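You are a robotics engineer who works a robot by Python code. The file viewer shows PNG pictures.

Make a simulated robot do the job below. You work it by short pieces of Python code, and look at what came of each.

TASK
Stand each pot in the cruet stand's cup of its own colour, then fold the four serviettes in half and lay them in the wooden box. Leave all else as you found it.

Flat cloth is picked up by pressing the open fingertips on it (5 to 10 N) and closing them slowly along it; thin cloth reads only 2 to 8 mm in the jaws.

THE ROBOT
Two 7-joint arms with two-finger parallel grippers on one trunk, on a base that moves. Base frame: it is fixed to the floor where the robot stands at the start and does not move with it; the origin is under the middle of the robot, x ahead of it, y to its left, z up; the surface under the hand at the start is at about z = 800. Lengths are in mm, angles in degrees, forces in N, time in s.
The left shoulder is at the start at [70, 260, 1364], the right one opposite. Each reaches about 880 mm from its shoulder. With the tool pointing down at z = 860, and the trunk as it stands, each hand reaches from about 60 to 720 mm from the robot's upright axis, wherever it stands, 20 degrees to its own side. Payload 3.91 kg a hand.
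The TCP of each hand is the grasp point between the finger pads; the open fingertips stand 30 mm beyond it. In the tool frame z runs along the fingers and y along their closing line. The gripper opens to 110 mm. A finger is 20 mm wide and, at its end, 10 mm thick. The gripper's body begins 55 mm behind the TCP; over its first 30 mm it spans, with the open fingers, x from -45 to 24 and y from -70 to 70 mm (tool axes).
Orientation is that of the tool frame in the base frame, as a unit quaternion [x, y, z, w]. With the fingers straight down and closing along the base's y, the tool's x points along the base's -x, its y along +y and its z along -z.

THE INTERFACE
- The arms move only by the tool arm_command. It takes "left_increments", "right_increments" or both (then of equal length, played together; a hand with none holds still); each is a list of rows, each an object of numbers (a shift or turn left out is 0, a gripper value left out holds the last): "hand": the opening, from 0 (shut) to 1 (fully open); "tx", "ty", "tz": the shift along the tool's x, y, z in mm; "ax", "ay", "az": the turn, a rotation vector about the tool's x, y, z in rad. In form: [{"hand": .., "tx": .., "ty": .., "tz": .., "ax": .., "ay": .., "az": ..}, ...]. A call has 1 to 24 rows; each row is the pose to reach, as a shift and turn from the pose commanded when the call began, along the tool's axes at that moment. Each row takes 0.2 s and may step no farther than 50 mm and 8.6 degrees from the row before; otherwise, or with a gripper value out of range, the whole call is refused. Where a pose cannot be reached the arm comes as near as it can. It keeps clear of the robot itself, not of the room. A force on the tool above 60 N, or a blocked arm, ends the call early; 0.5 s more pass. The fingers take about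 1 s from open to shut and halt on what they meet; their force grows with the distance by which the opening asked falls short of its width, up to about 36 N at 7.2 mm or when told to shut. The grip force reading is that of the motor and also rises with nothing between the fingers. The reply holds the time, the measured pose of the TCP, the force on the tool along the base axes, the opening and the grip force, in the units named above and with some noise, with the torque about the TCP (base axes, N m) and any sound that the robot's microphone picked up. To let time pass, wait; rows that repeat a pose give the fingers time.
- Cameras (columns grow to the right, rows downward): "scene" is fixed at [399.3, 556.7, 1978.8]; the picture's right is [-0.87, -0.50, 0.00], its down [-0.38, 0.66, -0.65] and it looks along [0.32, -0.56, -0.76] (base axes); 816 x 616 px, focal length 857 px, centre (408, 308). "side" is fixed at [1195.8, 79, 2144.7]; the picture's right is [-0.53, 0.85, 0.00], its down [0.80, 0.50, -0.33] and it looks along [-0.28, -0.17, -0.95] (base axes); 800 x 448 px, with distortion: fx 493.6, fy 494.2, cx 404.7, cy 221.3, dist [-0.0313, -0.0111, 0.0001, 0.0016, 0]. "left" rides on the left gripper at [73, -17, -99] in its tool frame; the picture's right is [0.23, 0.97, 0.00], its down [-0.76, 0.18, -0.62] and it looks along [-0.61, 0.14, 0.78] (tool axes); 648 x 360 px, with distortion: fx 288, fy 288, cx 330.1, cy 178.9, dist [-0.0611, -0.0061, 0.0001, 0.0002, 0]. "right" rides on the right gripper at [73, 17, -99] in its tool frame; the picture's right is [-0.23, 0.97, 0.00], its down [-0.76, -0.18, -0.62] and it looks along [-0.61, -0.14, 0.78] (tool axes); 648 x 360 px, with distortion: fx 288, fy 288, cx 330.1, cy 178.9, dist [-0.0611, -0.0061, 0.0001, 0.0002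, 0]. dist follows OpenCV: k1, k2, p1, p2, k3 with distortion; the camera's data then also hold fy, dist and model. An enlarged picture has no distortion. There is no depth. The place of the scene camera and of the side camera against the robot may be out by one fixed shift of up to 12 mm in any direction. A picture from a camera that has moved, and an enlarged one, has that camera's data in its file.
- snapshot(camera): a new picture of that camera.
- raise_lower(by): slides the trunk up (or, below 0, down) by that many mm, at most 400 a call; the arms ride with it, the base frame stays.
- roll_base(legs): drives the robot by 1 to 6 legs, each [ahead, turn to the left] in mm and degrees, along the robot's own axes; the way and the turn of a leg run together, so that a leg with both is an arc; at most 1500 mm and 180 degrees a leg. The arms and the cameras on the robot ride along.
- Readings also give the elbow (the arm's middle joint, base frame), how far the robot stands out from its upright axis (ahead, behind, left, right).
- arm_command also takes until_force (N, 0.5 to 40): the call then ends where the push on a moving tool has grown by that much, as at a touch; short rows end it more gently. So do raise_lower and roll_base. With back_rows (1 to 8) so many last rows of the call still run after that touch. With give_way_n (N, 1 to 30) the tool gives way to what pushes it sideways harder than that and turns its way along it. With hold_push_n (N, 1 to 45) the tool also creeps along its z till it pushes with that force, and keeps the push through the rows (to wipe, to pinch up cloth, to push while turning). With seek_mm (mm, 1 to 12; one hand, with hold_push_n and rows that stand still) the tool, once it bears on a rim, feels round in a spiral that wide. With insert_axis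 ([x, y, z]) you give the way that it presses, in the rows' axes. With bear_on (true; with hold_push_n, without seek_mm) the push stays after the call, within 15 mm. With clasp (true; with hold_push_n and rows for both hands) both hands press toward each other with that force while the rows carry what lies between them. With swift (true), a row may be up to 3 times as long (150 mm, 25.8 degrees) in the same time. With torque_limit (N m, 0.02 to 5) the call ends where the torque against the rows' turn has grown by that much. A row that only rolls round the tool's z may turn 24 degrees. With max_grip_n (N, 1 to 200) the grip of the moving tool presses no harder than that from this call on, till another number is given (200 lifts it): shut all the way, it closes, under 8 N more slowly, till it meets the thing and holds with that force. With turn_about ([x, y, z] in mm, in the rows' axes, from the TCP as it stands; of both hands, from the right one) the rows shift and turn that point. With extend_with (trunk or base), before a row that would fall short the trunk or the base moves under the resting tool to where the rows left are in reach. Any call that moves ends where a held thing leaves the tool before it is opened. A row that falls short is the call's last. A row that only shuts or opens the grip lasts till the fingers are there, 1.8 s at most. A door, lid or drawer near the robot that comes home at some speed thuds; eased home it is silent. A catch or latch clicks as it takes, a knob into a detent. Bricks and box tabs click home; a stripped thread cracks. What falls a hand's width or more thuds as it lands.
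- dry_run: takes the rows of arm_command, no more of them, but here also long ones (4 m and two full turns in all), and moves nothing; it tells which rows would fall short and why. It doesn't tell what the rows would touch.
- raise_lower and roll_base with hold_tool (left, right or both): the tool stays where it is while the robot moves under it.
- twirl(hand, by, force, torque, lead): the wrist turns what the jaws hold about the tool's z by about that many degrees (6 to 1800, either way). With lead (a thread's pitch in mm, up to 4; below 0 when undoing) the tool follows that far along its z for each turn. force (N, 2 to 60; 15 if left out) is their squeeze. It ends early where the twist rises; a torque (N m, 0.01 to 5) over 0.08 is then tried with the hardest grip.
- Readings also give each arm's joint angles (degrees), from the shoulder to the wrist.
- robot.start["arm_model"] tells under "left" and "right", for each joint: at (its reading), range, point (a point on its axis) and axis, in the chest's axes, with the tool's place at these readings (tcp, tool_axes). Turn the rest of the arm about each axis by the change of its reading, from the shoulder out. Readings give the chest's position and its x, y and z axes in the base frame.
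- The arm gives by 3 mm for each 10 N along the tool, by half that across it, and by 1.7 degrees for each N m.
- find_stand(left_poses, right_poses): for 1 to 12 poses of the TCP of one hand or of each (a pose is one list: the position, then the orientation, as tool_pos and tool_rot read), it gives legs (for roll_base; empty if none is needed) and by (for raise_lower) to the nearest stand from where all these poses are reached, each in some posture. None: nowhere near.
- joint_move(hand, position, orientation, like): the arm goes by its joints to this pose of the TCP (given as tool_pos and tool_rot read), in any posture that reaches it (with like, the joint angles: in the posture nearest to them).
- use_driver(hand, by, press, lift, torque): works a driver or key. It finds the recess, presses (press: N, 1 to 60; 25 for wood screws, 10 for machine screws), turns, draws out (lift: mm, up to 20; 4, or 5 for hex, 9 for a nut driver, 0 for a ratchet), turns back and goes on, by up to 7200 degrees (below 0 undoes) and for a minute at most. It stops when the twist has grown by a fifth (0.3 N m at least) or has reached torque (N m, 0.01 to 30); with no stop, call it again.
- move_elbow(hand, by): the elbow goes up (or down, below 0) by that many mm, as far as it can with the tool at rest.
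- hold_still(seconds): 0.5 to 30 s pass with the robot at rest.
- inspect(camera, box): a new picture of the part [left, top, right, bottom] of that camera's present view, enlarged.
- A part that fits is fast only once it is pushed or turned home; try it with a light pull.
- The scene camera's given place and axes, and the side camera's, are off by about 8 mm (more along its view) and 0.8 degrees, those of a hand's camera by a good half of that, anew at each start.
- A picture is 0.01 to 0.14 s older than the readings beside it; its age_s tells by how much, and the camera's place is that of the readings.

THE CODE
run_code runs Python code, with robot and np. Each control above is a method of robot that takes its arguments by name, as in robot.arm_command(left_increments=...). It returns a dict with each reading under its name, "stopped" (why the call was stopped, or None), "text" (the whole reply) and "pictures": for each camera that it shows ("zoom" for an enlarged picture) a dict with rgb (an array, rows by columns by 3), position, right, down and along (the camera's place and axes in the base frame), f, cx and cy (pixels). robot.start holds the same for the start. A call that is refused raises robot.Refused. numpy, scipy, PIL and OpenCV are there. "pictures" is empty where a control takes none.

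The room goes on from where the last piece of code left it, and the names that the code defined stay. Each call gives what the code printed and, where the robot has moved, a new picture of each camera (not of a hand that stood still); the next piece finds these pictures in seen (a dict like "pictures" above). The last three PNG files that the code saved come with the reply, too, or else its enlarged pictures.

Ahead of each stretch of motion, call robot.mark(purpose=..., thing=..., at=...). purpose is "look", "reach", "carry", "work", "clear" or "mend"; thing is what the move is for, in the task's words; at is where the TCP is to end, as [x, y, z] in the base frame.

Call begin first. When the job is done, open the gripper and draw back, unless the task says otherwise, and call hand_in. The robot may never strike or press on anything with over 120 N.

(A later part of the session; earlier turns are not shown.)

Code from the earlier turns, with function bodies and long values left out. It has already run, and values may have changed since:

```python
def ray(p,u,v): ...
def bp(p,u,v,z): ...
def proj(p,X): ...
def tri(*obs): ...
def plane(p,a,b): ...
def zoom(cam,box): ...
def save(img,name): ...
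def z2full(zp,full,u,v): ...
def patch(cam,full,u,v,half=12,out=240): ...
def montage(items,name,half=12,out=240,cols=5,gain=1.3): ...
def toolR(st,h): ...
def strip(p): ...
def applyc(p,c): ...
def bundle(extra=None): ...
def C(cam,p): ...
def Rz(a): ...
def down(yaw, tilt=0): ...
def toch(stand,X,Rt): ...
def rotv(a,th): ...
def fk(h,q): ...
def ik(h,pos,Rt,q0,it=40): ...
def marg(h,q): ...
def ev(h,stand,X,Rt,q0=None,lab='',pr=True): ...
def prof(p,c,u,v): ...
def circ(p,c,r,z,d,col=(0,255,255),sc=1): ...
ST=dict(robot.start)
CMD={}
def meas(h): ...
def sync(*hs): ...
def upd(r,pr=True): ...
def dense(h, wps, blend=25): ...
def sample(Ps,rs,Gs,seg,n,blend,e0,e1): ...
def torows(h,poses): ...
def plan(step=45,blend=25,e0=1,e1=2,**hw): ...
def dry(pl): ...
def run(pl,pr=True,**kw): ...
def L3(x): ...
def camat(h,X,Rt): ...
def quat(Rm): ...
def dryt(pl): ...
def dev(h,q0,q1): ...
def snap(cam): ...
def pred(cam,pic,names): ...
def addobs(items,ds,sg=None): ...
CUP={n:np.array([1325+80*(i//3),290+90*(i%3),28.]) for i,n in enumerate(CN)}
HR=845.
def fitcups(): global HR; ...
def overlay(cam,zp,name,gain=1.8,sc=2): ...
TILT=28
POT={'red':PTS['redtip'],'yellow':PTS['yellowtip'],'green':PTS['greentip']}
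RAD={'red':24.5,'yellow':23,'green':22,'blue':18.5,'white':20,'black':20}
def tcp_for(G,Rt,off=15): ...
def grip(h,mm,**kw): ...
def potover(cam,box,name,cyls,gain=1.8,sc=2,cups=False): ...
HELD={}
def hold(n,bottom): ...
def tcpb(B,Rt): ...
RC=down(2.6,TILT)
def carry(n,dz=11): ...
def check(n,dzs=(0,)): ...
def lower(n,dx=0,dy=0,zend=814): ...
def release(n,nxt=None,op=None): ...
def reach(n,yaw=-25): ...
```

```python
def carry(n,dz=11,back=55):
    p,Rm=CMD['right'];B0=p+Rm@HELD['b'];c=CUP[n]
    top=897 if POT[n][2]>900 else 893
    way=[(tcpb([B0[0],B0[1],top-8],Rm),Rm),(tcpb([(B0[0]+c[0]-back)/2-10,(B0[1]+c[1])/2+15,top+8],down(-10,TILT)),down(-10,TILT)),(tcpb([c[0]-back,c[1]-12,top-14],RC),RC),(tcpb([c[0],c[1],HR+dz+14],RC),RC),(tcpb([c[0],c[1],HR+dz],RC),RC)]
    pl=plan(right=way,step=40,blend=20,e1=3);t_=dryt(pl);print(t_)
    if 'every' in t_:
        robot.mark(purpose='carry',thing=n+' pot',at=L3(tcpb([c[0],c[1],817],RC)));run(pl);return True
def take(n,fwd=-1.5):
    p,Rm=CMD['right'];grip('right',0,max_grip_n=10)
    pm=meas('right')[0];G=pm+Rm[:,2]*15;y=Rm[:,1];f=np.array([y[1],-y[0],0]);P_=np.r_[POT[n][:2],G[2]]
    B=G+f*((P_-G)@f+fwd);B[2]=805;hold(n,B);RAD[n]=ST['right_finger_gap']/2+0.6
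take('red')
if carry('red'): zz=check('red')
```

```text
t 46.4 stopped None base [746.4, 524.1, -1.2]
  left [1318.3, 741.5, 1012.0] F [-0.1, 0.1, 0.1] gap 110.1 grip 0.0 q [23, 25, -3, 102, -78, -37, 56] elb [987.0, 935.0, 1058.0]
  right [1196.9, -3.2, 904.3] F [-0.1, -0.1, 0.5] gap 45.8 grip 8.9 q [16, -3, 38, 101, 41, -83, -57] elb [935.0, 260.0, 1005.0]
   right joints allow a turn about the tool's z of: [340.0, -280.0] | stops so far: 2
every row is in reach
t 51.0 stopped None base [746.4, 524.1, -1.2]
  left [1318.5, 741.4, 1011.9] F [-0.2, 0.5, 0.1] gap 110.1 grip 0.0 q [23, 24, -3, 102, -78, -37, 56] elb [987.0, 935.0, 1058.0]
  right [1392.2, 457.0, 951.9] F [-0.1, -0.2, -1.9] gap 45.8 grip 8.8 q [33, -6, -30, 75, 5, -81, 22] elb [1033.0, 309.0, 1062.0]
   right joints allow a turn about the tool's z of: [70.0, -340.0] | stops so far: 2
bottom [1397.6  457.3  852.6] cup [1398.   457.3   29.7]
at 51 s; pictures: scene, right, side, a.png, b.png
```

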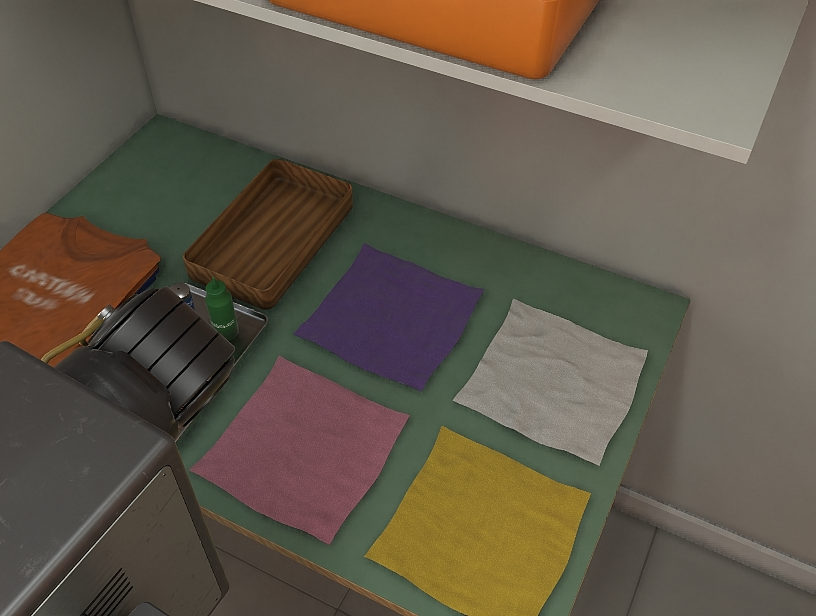

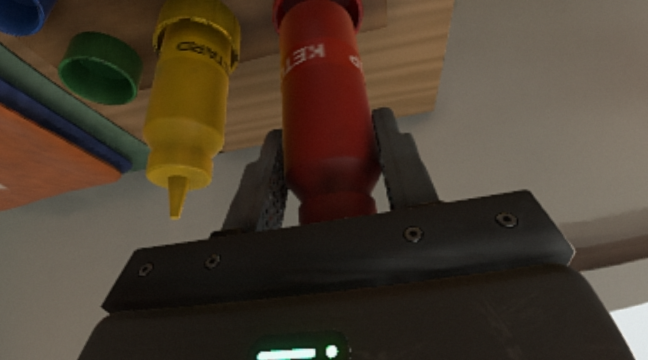

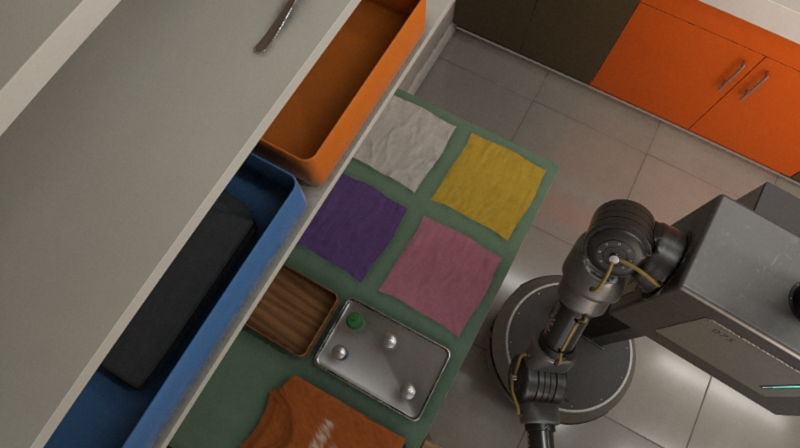

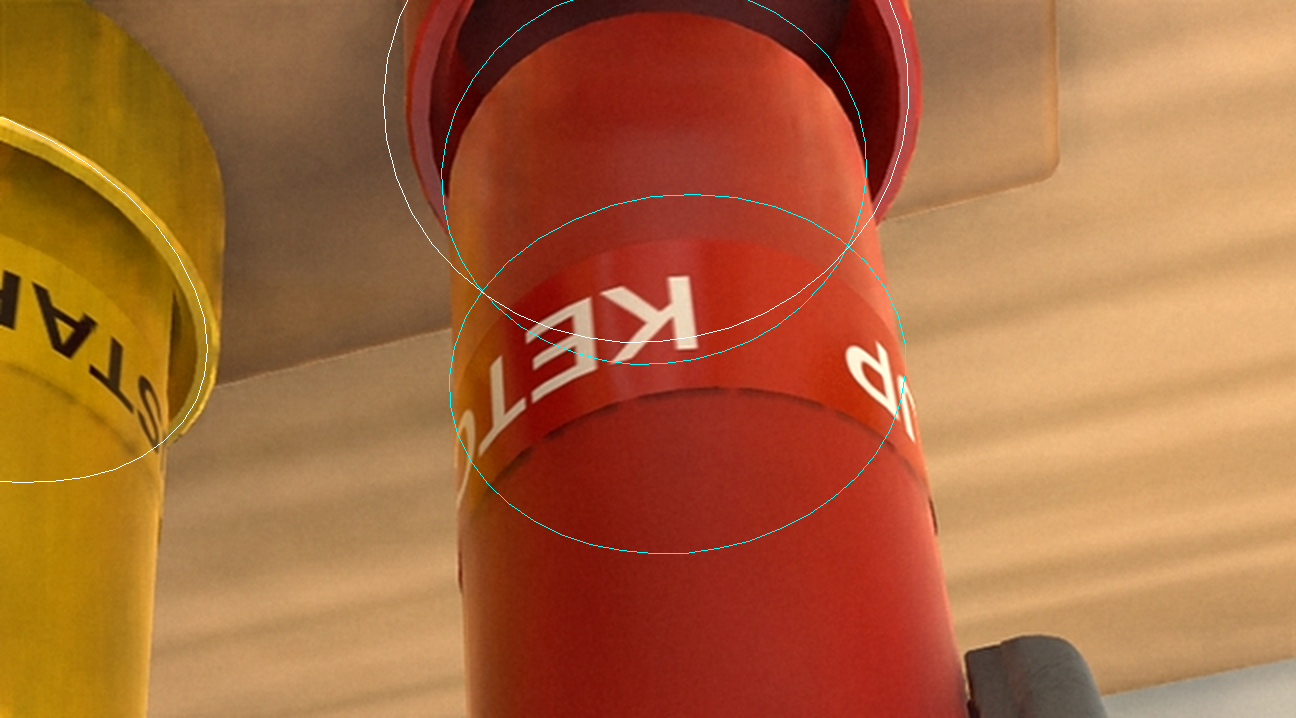

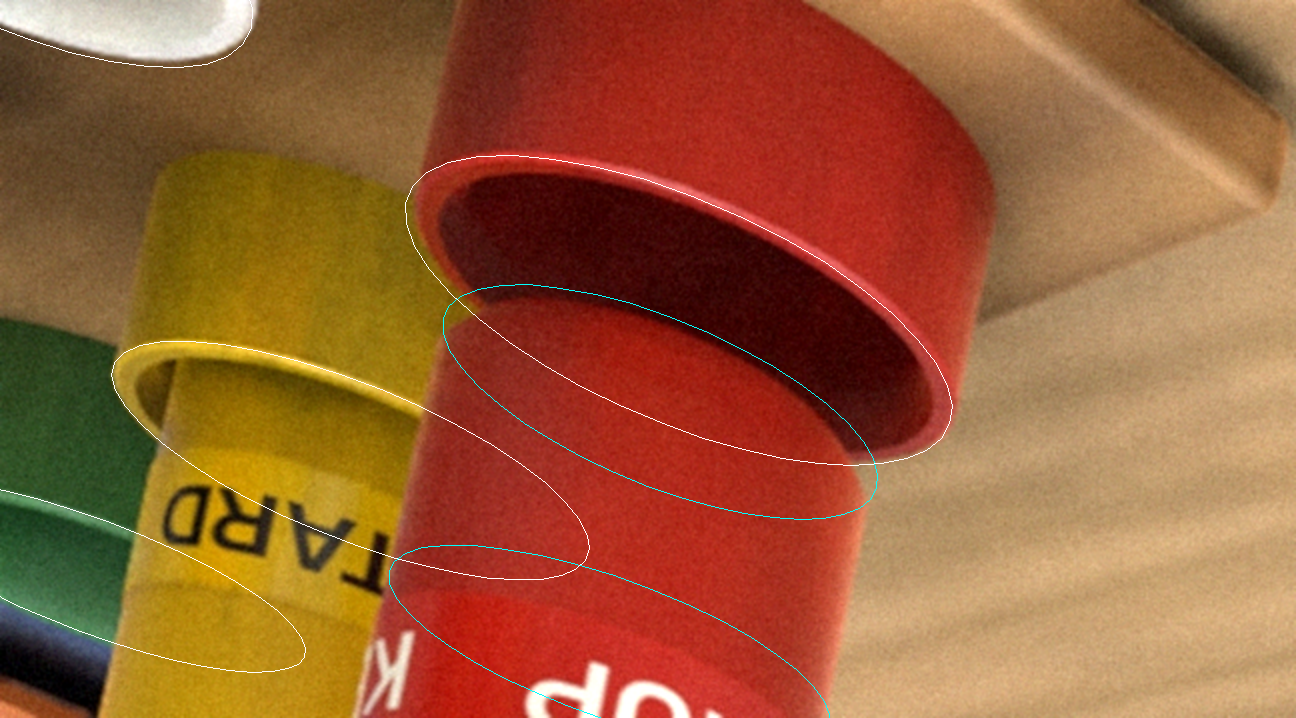

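```python
B=lower('red',0.6,1.7)
if B[2]<820:
    release('red')
    if reach('green',yaw=-30):
        zp=potover('right',[180,0,480,167],'a.png',[(POT[n],RAD[n],(805,905) if POT[n][2]>900 else (805,872)) for n in ('green','blue')])
```

```text
t 53.4 stopped stopped in row 8 (right hand): the force on the tool changed by as much as was asked; the commanded pose now lies on the row's line, as far along as the tool got base [746.4, 524.1, -1.2]
  left [1318.5, 741.5, 1011.7] F [-0.2, 0.4, 0.2] gap 110.1 grip 0.0 q [23, 24, -3, 102, -78, -37, 56] elb [987.0, 935.0, 1058.0]
  right [1392.8, 458.3, 916.1] F [-0.1, 0.0, -1.4] gap 45.8 grip 8.7 q [32, -6, -30, 70, 5, -75, 22] elb [1028.0, 311.0, 1058.0]
   right joints allow a turn about the tool's z of: [50.0, -340.0] | stops so far: 2 | stopped in row 8 (right hand): the force on the tool changed by as much as was asked; the commanded pose now lies on the row's line, as far along as the tool got
bottom [1398.2  458.6  816.8]
t 54.1 stopped None base [746.4, 524.1, -1.2]
  left [1318.5, 741.5, 1011.9] F [-0.1, 0.5, 0.1] gap 110.1 grip 0.2 q [23, 24, -3, 102, -78, -37, 56] elb [987.0, 935.0, 1058.0]
  right [1393.0, 458.5, 916.0] F [-0.1, -0.1, 0.0] gap 64.6 grip 0.1 q [32, -6, -30, 70, 5, -75, 22] elb [1029.0, 312.0, 1058.0]
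   right joints allow a turn about the tool's z of: [50.0, -340.0] | stops so far: 2
every row is in reach [1119.2 -105.   904.2]
t 58.5 stopped None base [746.4, 524.1, -1.2]
  left [1318.4, 741.2, 1012.0] F [-0.2, 0.3, 0.3] gap 110.1 grip 0.1 q [23, 24, -3, 102, -78, -37, 56] elb [987.0, 935.0, 1058.0]
  right [1119.5, -105.8, 904.0] F [-0.2, -0.4, 0.2] gap 70.7 grip 0.0 q [21, 1, 62, 98, 29, -86, -65] elb [955.0, 224.0, 1016.0]
   right joints allow a turn about the tool's z of: [360.0, -280.0] | stops so far: 2
at 59 s; pictures: scene, right, side, a.png
```

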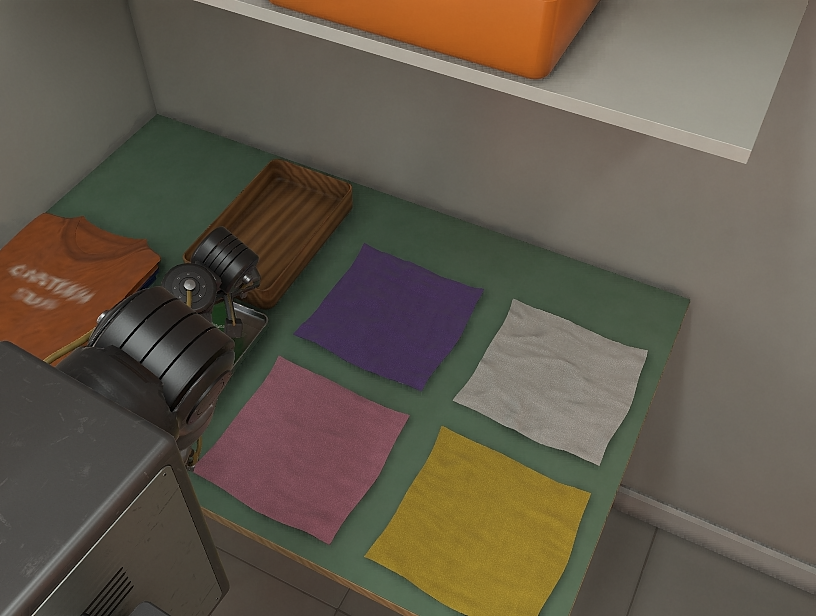

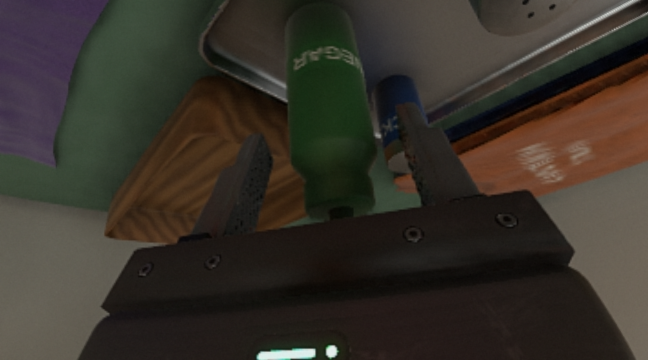

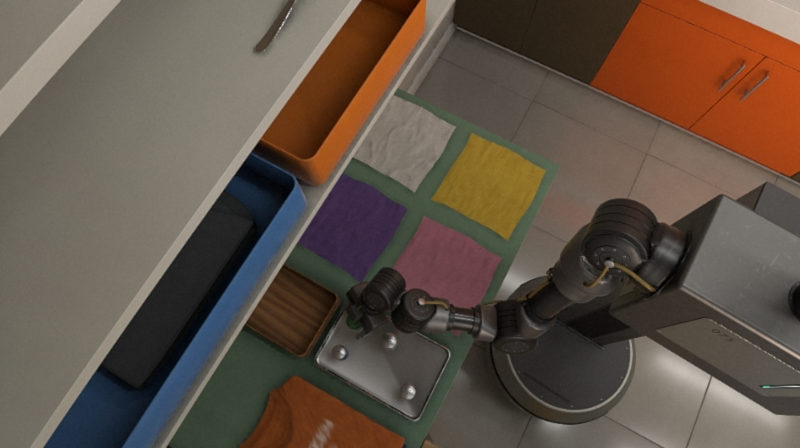

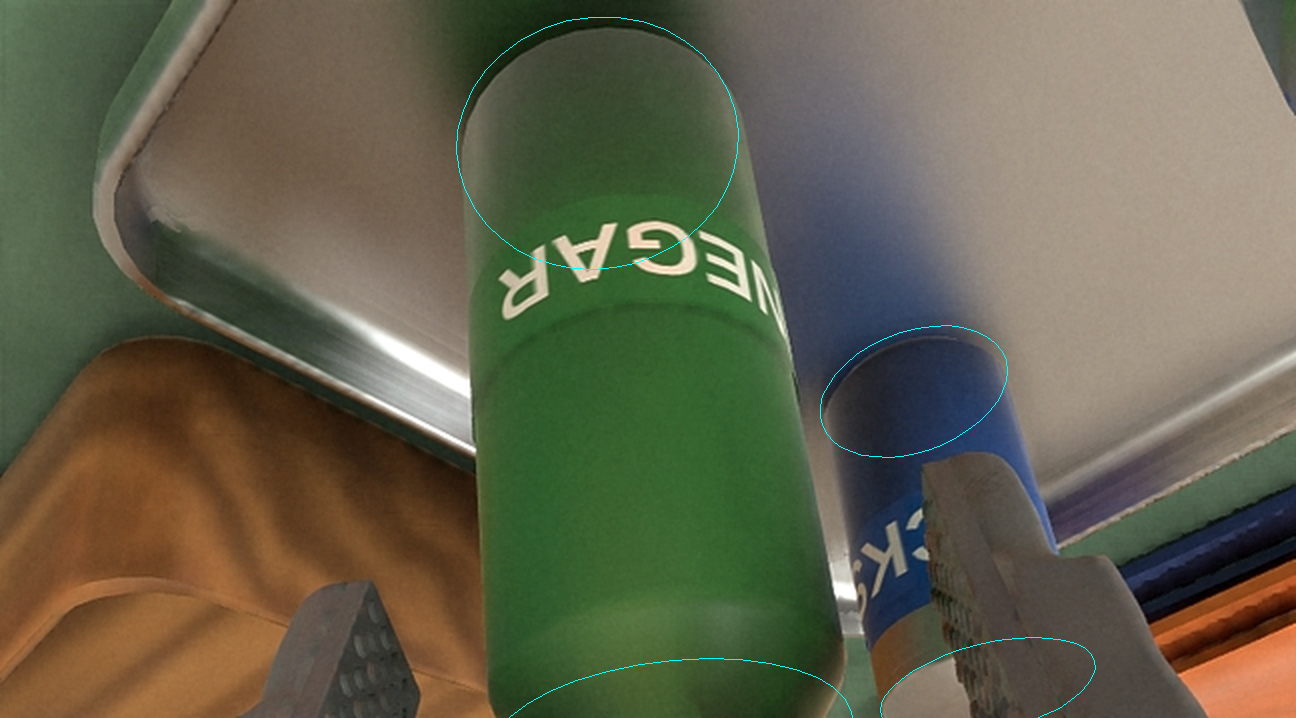

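```python
def carry(n,dz=11,back=55,top=905):
    p,Rm=CMD['right'];B0=p+Rm@HELD['b'];c=CUP[n]
    way=[(tcpb([B0[0],B0[1],top-8],Rm),Rm),(tcpb([(B0[0]+c[0]-back)/2-10,(B0[1]+c[1])/2+15,top+6],down(-10,TILT)),down(-10,TILT)),(tcpb([c[0]-back,c[1]-12,min(top-14,885)],RC),RC),(tcpb([c[0],c[1],HR+dz+14],RC),RC),(tcpb([c[0],c[1],HR+dz],RC),RC)]
    pl=plan(right=way,step=40,blend=20,e1=3);t_=dryt(pl);print(t_)
    if 'every' in t_:
        robot.mark(purpose='carry',thing=n+' pot',at=L3(tcpb([c[0],c[1],817],RC)));run(pl);return True
take('green')
if carry('green',back=35): zz=check('green')
```

```text
t 61.0 stopped None base [746.4, 524.1, -1.2]
  left [1318.3, 741.3, 1012.1] F [-0.2, 0.3, 0.2] gap 110.1 grip 0.1 q [23, 24, -3, 102, -78, -37, 56] elb [987.0, 935.0, 1058.0]
  right [1119.6, -105.3, 904.0] F [0.1, -0.2, -0.1] gap 41.9 grip 9.3 q [21, 1, 62, 99, 29, -86, -65] elb [955.0, 225.0, 1015.0]
   right joints allow a turn about the tool's z of: [360.0, -280.0] | stops so far: 2
right hand would fall short: row 6, 7, 8, 9, 10, 11, 12, 13, 14, 15, 16, 17 (row 6: the arm would meet the robot's body; short by 5.0 mm and 0.0 degrees; another posture of the arm reaches the last pose; with extend_with the robot looks for a place from which the rows are in reach)
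at 61 s; pictures: scene, right, side
```

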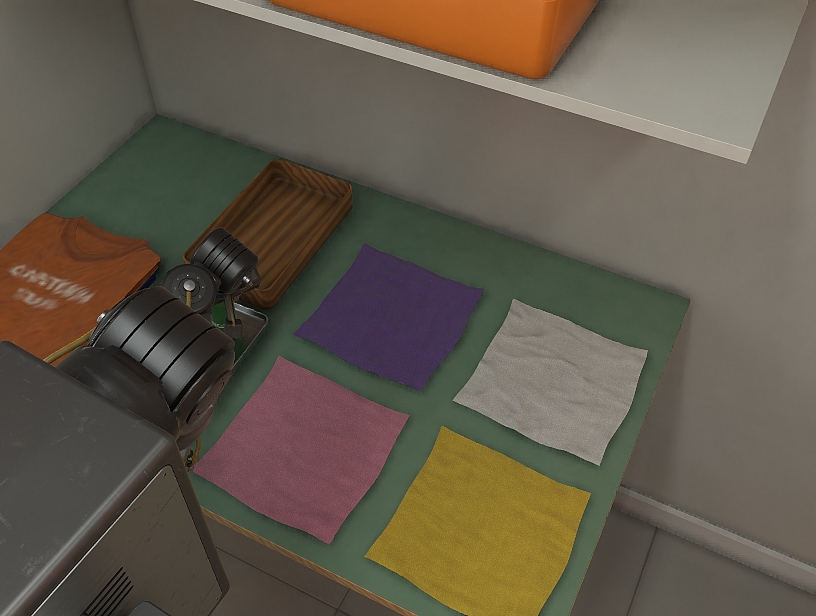

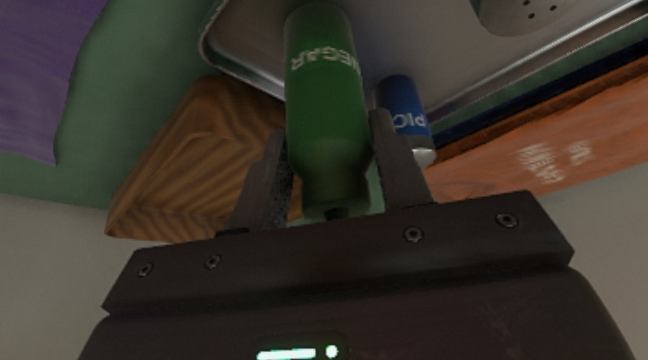

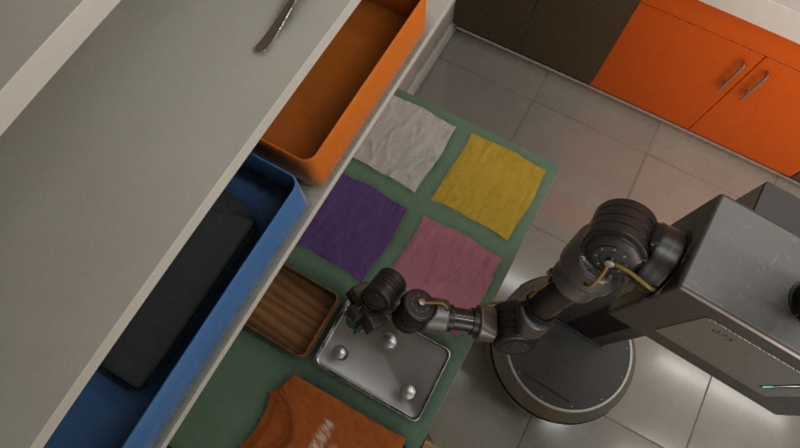

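```python
def carry2(n,mids,dz=11):
    p,Rm=CMD['right'];B0=p+Rm@HELD['b'];c=CUP[n]
    way=[(tcpb([B0[0],B0[1],mids[0]],Rm),Rm)]+[(tcpb(m[:3],down(m[3],TILT)),down(m[3],TILT)) for m in mids[1:]]+[(tcpb([c[0],c[1],HR+dz+14],RC),RC),(tcpb([c[0],c[1],HR+dz],RC),RC)]
    pl=plan(right=way,step=40,blend=20,e1=3);t_=dryt(pl);print(t_)
    if 'every' in t_:
        robot.mark(purpose='carry',thing=n+' pot',at=L3(tcpb([c[0],c[1],817],RC)));run(pl);return True
for mids in([890,(1205,-35,897,-25),(1310,110,890,-12),(1385,250,878,2.6)],[885,(1200,-30,895,-32),(1310,90,885,-20),(1385,250,878,2.6)]):
    if carry2('green',mids): zz=check('green');break
```

```text
every row is in reach
t 65.0 stopped None base [746.4, 524.1, -1.2]
  left [1318.6, 741.3, 1011.9] F [0.0, 0.4, 0.3] gap 110.1 grip 0.1 q [23, 24, -3, 102, -78, -37, 56] elb [987.0, 935.0, 1058.0]
  right [1401.3, 283.1, 951.7] F [-0.1, -0.1, -1.3] gap 41.8 grip 8.4 q [29, -5, -3, 81, 24, -82, -24] elb [1016.0, 295.0, 1047.0]
   right joints allow a turn about the tool's z of: [60.0, -320.0] | stops so far: 2
bottom [1406.   283.3  852.7] cup [1405.9  283.    27.4]
at 65 s; pictures: scene, right, side, a.png, b.png
```

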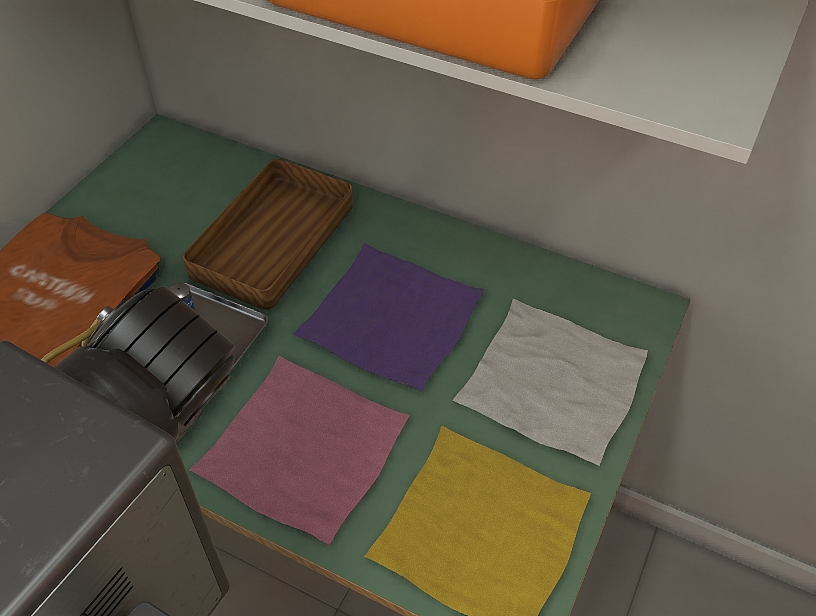

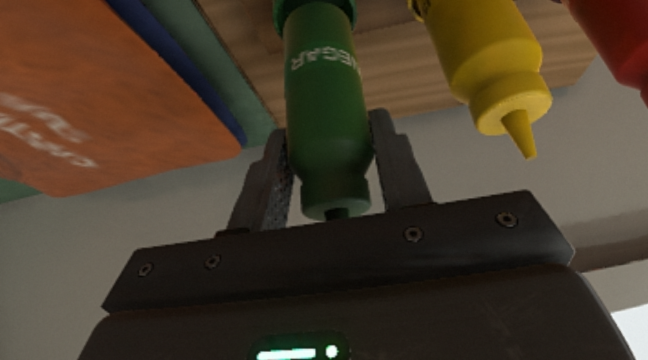

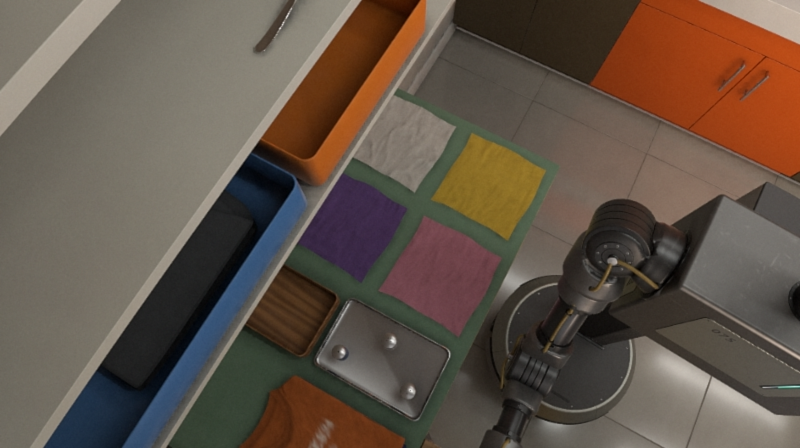

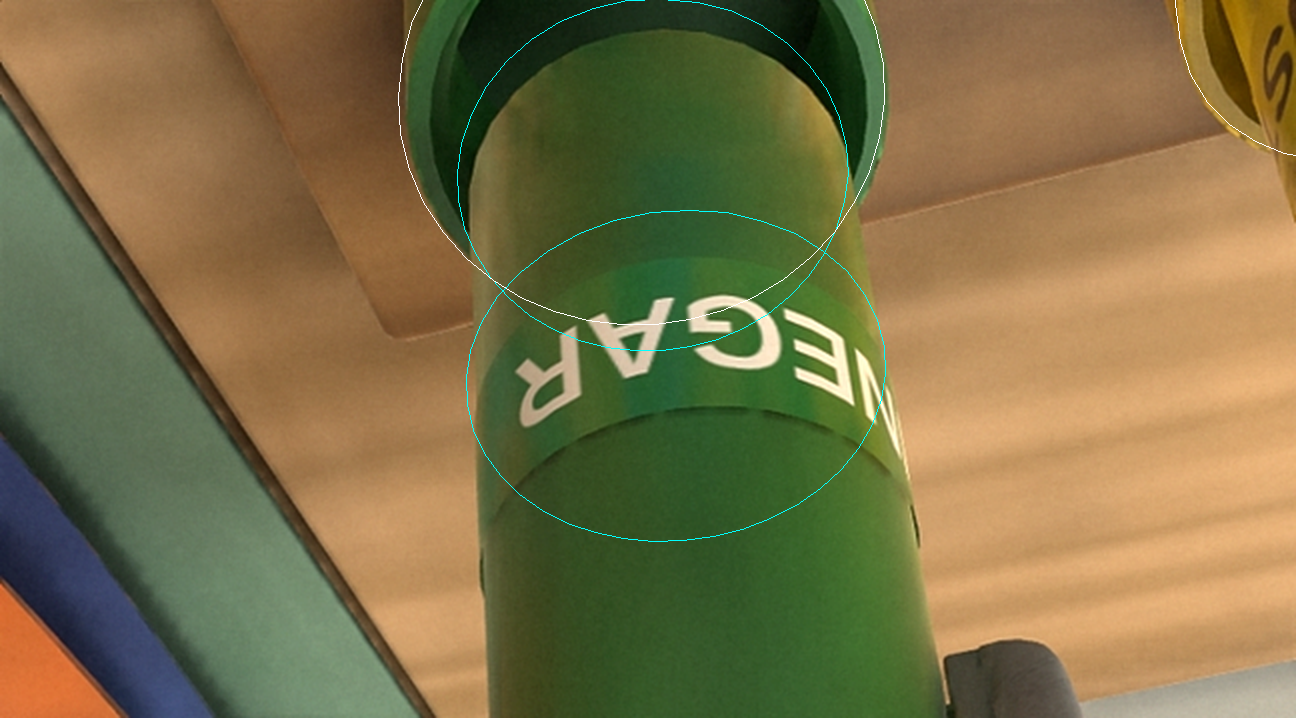

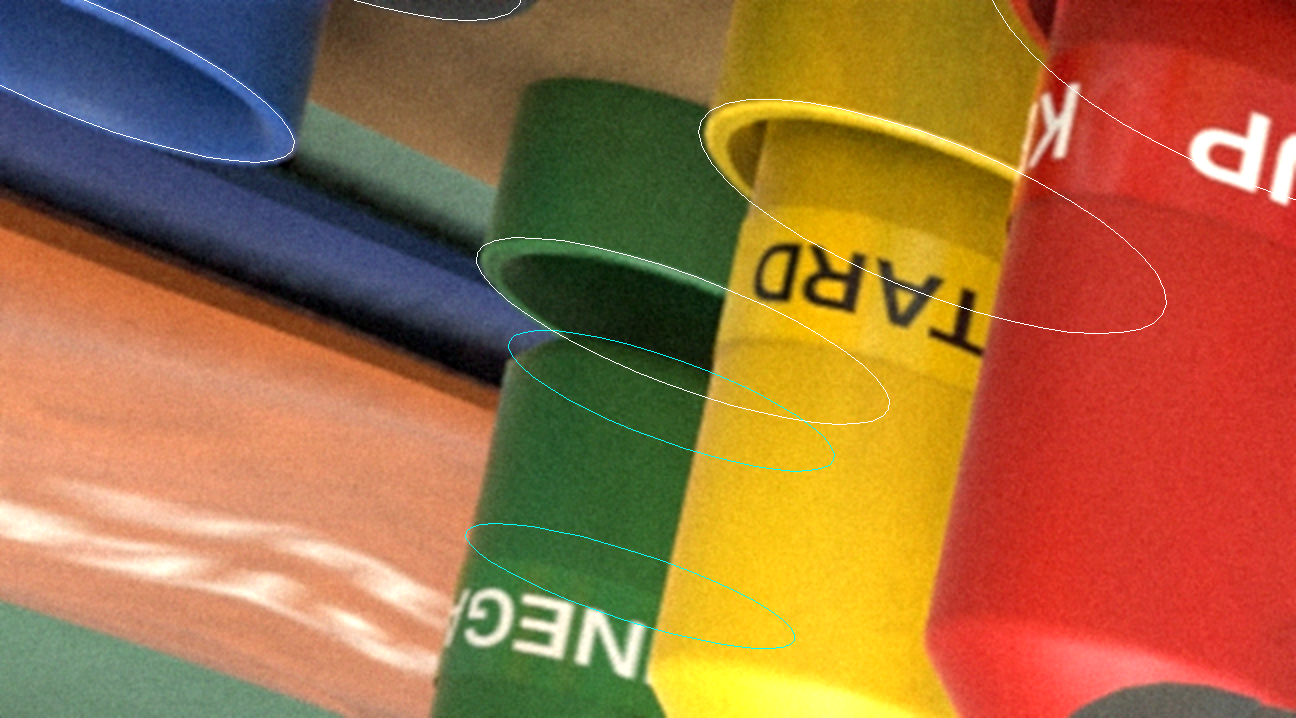

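```python
def reach(n,yaw=-25,hi=950):
    p,Rm=CMD['right'];Rt=down(yaw,TILT)
    G=np.r_[POT[n][:2],POT[n][2]-22];T=tcp_for(G,Rt);op=2*RAD[n]+28;f=Rz(yaw)[:,0]
    way=[(p+[-45,-3,42],Rm),((p+T)/2*[1,1,0]+[-35,0,hi],down(-12,TILT),op),(T-f*22+[0,0,58],Rt,op),(T,Rt,op)]
    pl=plan(right=way,step=42,blend=22,e1=3);t_=dryt(pl);print(t_,T)
    if 'every' in t_:
        robot.mark(purpose='reach',thing=n+' pot',at=L3(T));run(pl);return True
B=lower('green',0.2,-0.4)
if B[2]<820:
    release('green')
    if reach('white',hi=960):
        zp=potover('right',[180,0,480,167],'a.png',[(POT[n],RAD[n],(805,872)) for n in ('white','blue')])
```

```text
t 67.6 stopped stopped in row 8 (right hand): the force on the tool changed by as much as was asked; the commanded pose now lies on the row's line, as far along as the tool got base [746.4, 524.1, -1.2]
  left [1318.2, 741.5, 1011.9] F [-0.2, 0.4, 0.0] gap 110.1 grip 0.0 q [23, 25, -3, 102, -78, -37, 56] elb [988.0, 935.0, 1058.0]
  right [1400.8, 283.1, 915.6] F [0.1, -0.4, 0.7] gap 41.8 grip 8.6 q [28, -8, 1, 76, 24, -74, -28] elb [1009.0, 310.0, 1045.0]
   right joints allow a turn about the tool's z of: [30.0, -320.0] | stops so far: 2 | stopped in row 8 (right hand): the force on the tool changed by as much as was asked; the commanded pose now lies on the row's line, as far along as the tool got
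bottom [1406.   283.   816.6]
t 68.3 stopped None base [746.4, 524.1, -1.2]
  left [1318.5, 741.5, 1012.0] F [-0.2, 0.4, 0.1] gap 110.1 grip 0.1 q [23, 25, -3, 102, -78, -37, 56] elb [988.0, 935.0, 1058.0]
  right [1401.0, 283.2, 915.4] F [-0.2, -0.1, -0.1] gap 60.8 grip 0.0 q [28, -8, 1, 76, 24, -74, -28] elb [1009.0, 310.0, 1045.0]
   right joints allow a turn about the tool's z of: [30.0, -320.0] | stops so far: 2
every row is in reach [1112.    -6.8  873.2]
t 72.3 stopped None base [746.4, 524.1, -1.2]
  left [1318.2, 741.6, 1012.1] F [-0.3, 0.2, 0.0] gap 110.1 grip 0.1 q [23, 25, -3, 103, -78, -37, 56] elb [988.0, 935.0, 1058.0]
  right [1111.8, -7.7, 872.8] F [-0.1, -0.4, -0.2] gap 67.8 grip 0.0 q [22, -12, 63, 107, 48, -81, -92] elb [964.0, 313.0, 1020.0]
   right joints allow a turn about the tool's z of: [360.0, 0.0] | stops so far: 2
at 72 s; pictures: scene, right, side, a.png
```

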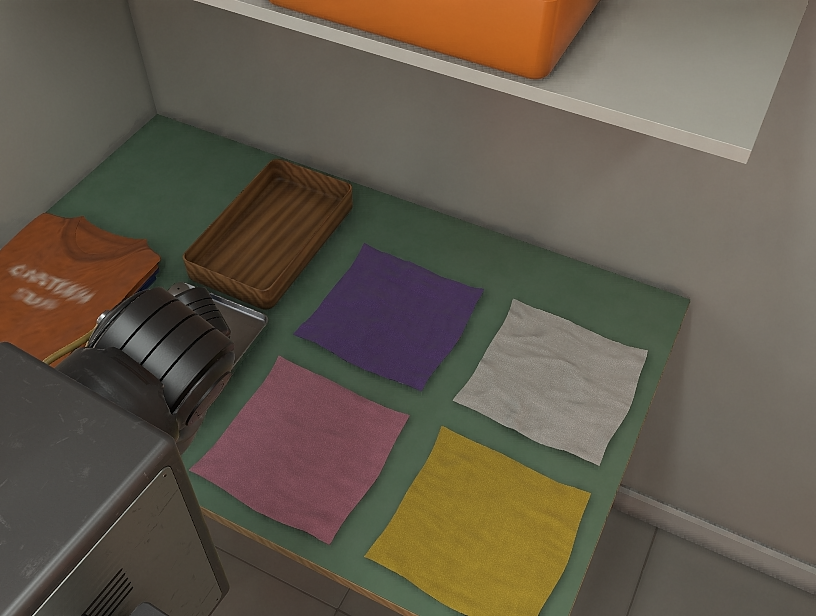

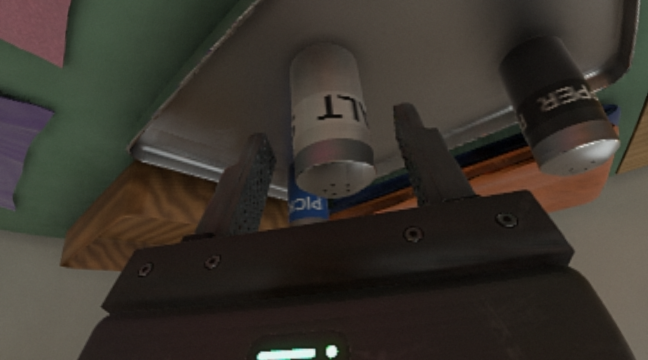

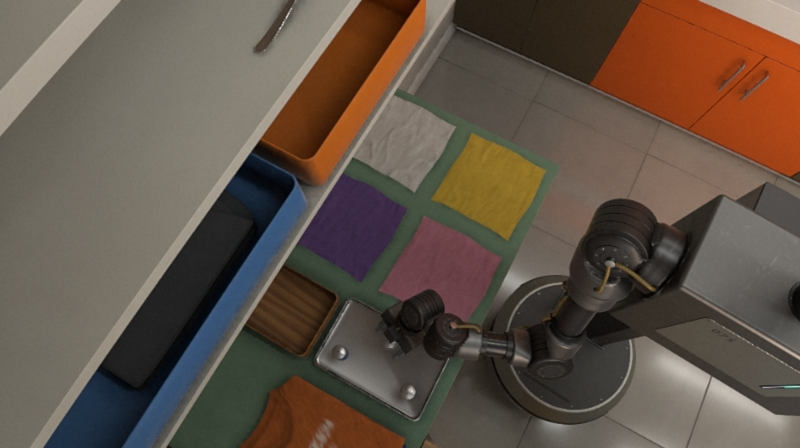

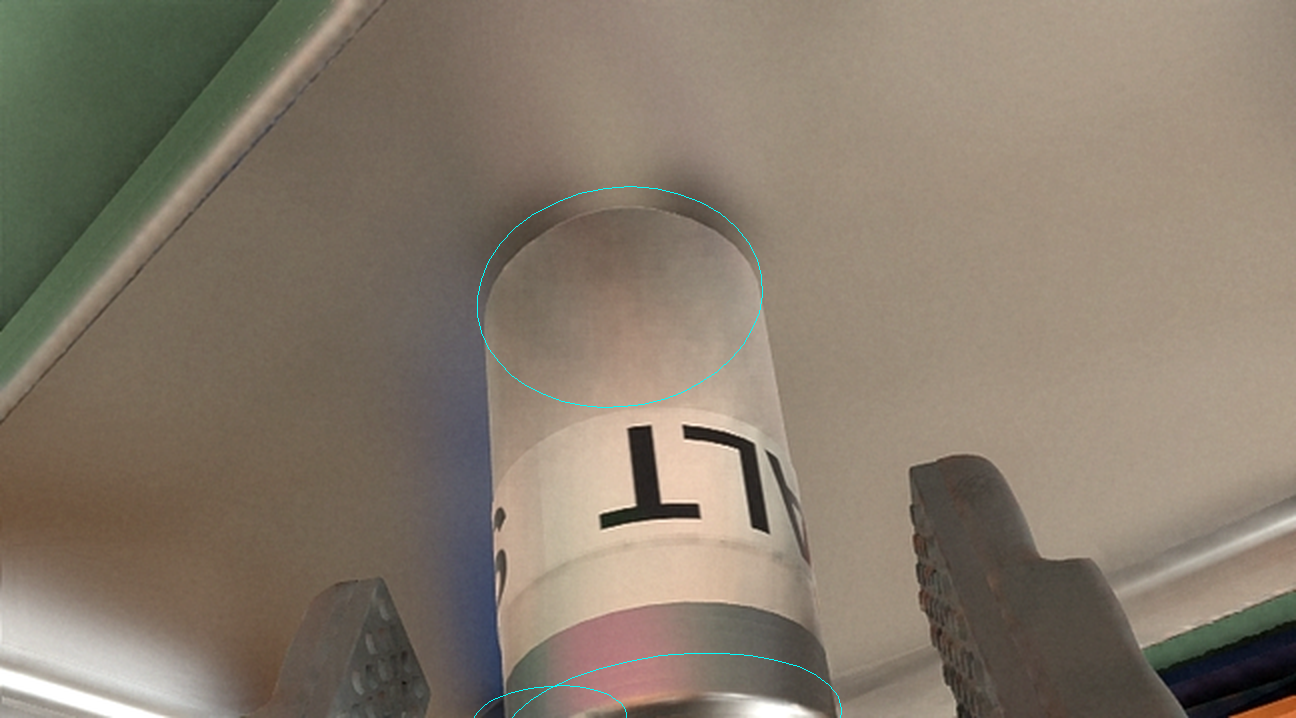

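```python
take('white',fwd=-0.3)
if carry2('white',[862,(1128,110,876,-20),(1215,320,876,-5),(1295,438,872,2.6)]): zz=check('white')
```

```text
t 74.9 stopped None base [746.4, 524.1, -1.2]
  left [1318.4, 741.5, 1012.0] F [-0.1, 0.4, 0.1] gap 110.1 grip 0.0 q [23, 25, -3, 103, -78, -37, 56] elb [988.0, 935.0, 1058.0]
  right [1112.7, -7.7, 872.5] F [-0.4, -0.6, 0.3] gap 38.4 grip 10.7 q [22, -12, 63, 106, 48, -81, -91] elb [964.0, 313.0, 1020.0]
   right joints allow a turn about the tool's z of: [360.0, 0.0] | stops so far: 2
every row is in reach
t 78.7 stopped None base [746.4, 524.1, -1.2]
  left [1318.4, 741.5, 1011.9] F [-0.1, 0.3, 0.2] gap 110.1 grip 0.1 q [23, 24, -3, 102, -78, -37, 56] elb [987.0, 935.0, 1059.0]
  right [1317.1, 453.7, 919.0] F [-0.3, 0.2, -1.1] gap 38.2 grip 10.5 q [23, -1, -39, 88, 20, -83, 16] elb [976.0, 284.0, 1024.0]
   right joints allow a turn about the tool's z of: [70.0, -350.0] | stops so far: 2
bottom [1322.7  454.   851.5] cup [1322.8  453.6   25.4]
at 79 s; pictures: scene, right, side, a.png, b.png
```

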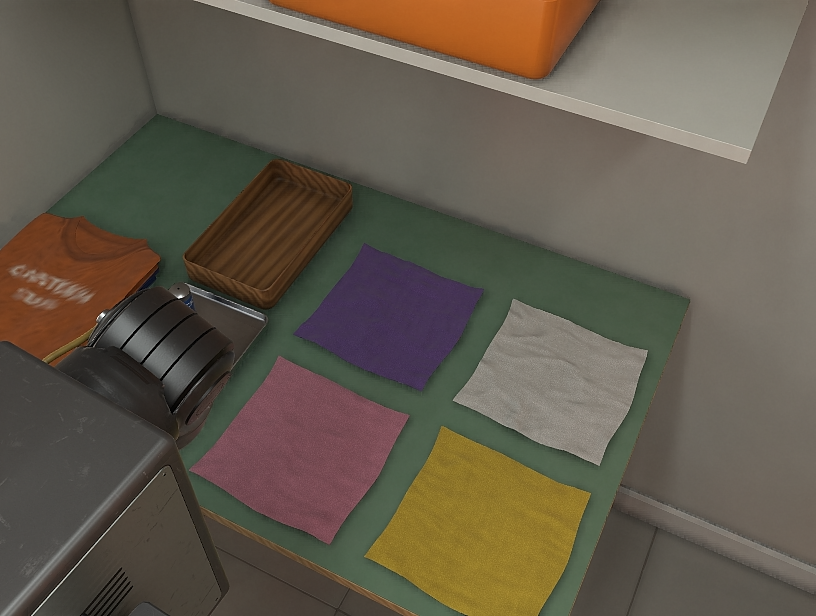

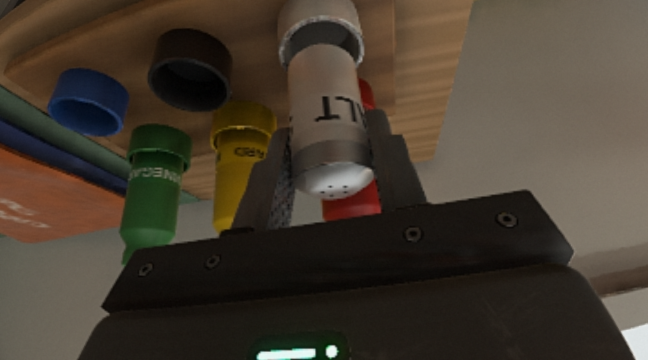

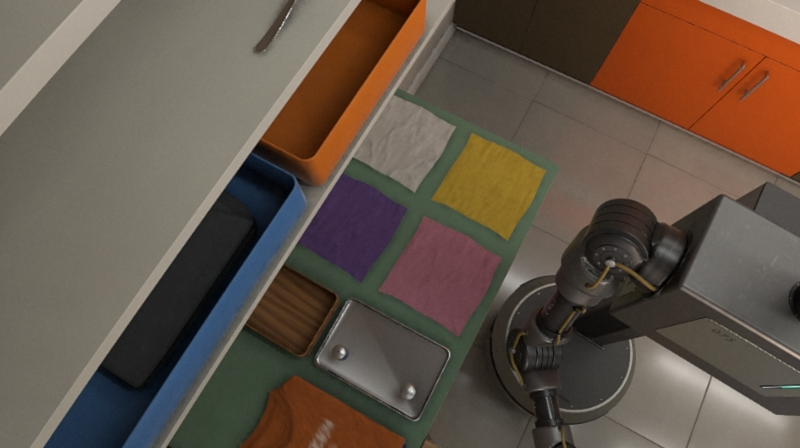

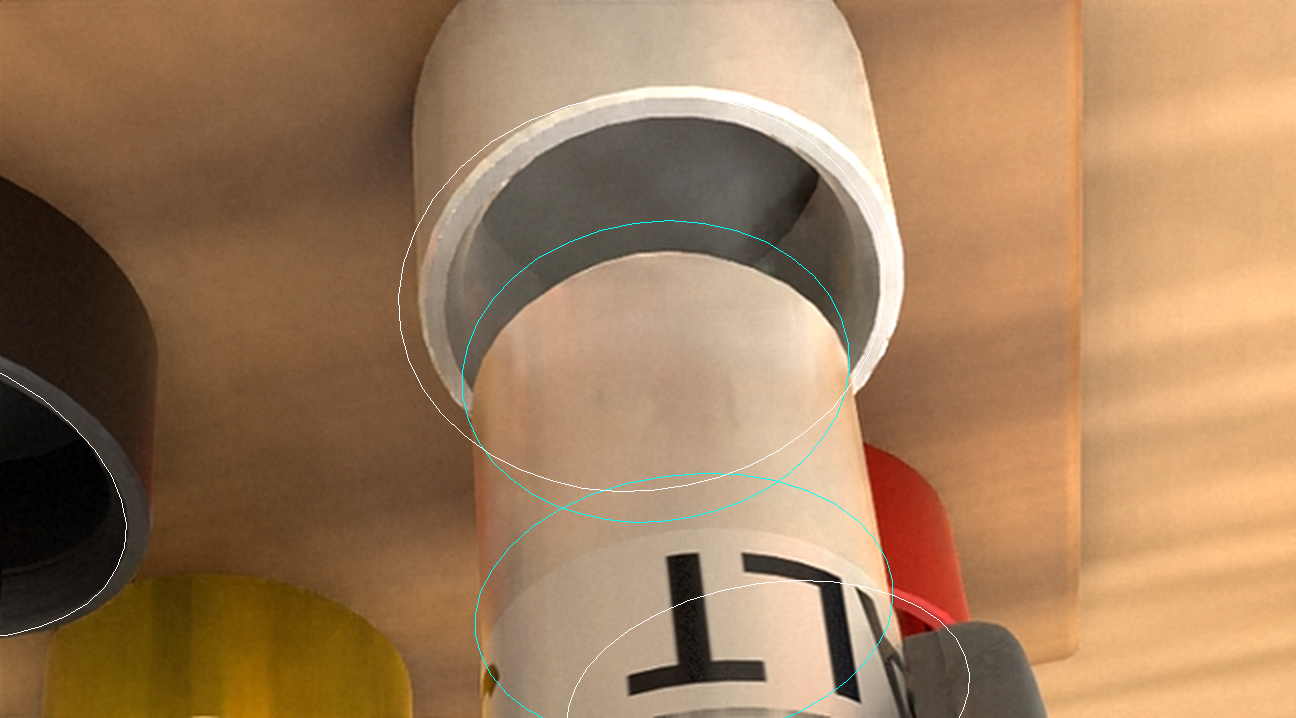

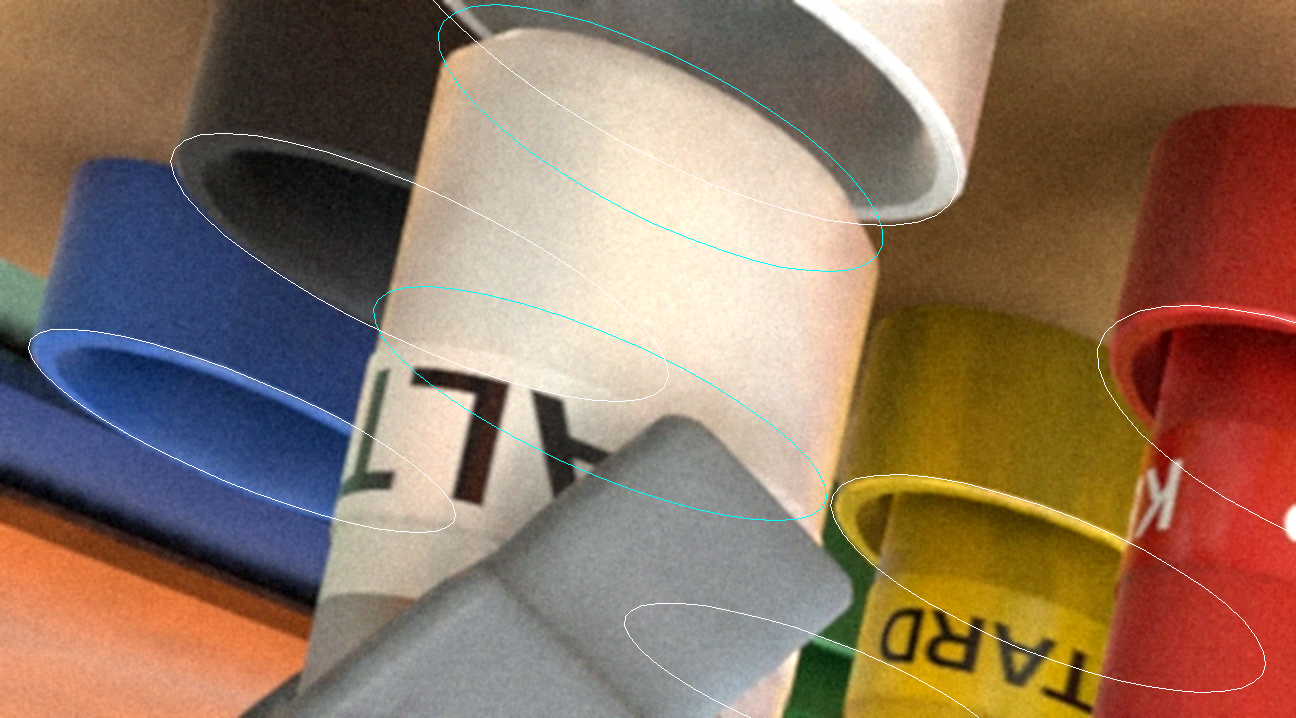

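```python
B=lower('white',-0.7,1.6)
if B[2]<820:
    release('white');RAD['black']=19.6
    if reach('black',yaw=-20,hi=935):
        zp=potover('right',[180,0,480,167],'a.png',[(POT[n],RAD[n],(805,872)) for n in ('black','blue')])
```

```text
t 81.1 stopped stopped in row 8 (right hand): the force on the tool changed by as much as was asked; the commanded pose now lies on the row's line, as far along as the tool got base [746.4, 524.1, -1.2]
  left [1318.5, 741.5, 1011.8] F [-0.4, 0.3, 0.1] gap 110.1 grip 0.0 q [23, 24, -3, 102, -78, -37, 56] elb [987.0, 935.0, 1058.0]
  right [1316.7, 454.3, 884.5] F [0.0, -0.3, -1.0] gap 38.2 grip 10.2 q [21, -2, -38, 83, 18, -77, 16] elb [966.0, 290.0, 1019.0]
   right joints allow a turn about the tool's z of: [40.0, -350.0] | stops so far: 2 | stopped in row 8 (right hand): the force on the tool changed by as much as was asked; the commanded pose now lies on the row's line, as far along as the tool got
bottom [1322.3  454.6  817. ]
t 81.6 stopped None base [746.4, 524.1, -1.2]
  left [1318.4, 741.6, 1012.0] F [-0.3, 0.1, 0.3] gap 110.1 grip 0.0 q [23, 24, -3, 102, -78, -37, 56] elb [987.0, 935.0, 1059.0]
  right [1316.7, 454.5, 884.5] F [-0.2, -0.2, -0.1] gap 57.3 grip 0.0 q [21, -2, -38, 83, 18, -77, 16] elb [966.0, 290.0, 1020.0]
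   right joints allow a turn about the tool's z of: [40.0, -350.0] | stops so far: 2
every row is in reach [1188.9   95.2  873.2]
t 84.9 stopped None base [746.4, 524.1, -1.2]
  left [1318.5, 741.3, 1011.9] F [0.0, 0.4, 0.1] gap 110.1 grip 0.1 q [23, 24, -3, 102, -78, -37, 56] elb [987.0, 935.0, 1058.0]
  right [1188.7, 94.5, 872.5] F [0.0, 0.0, -0.2] gap 66.2 grip 0.0 q [6, -11, 30, 107, 30, -78, -44] elb [876.0, 318.0, 994.0]
   right joints allow a turn about the tool's z of: [0.0, -290.0] | stops so far: 2
at 85 s; pictures: scene, right, side, a.png
```

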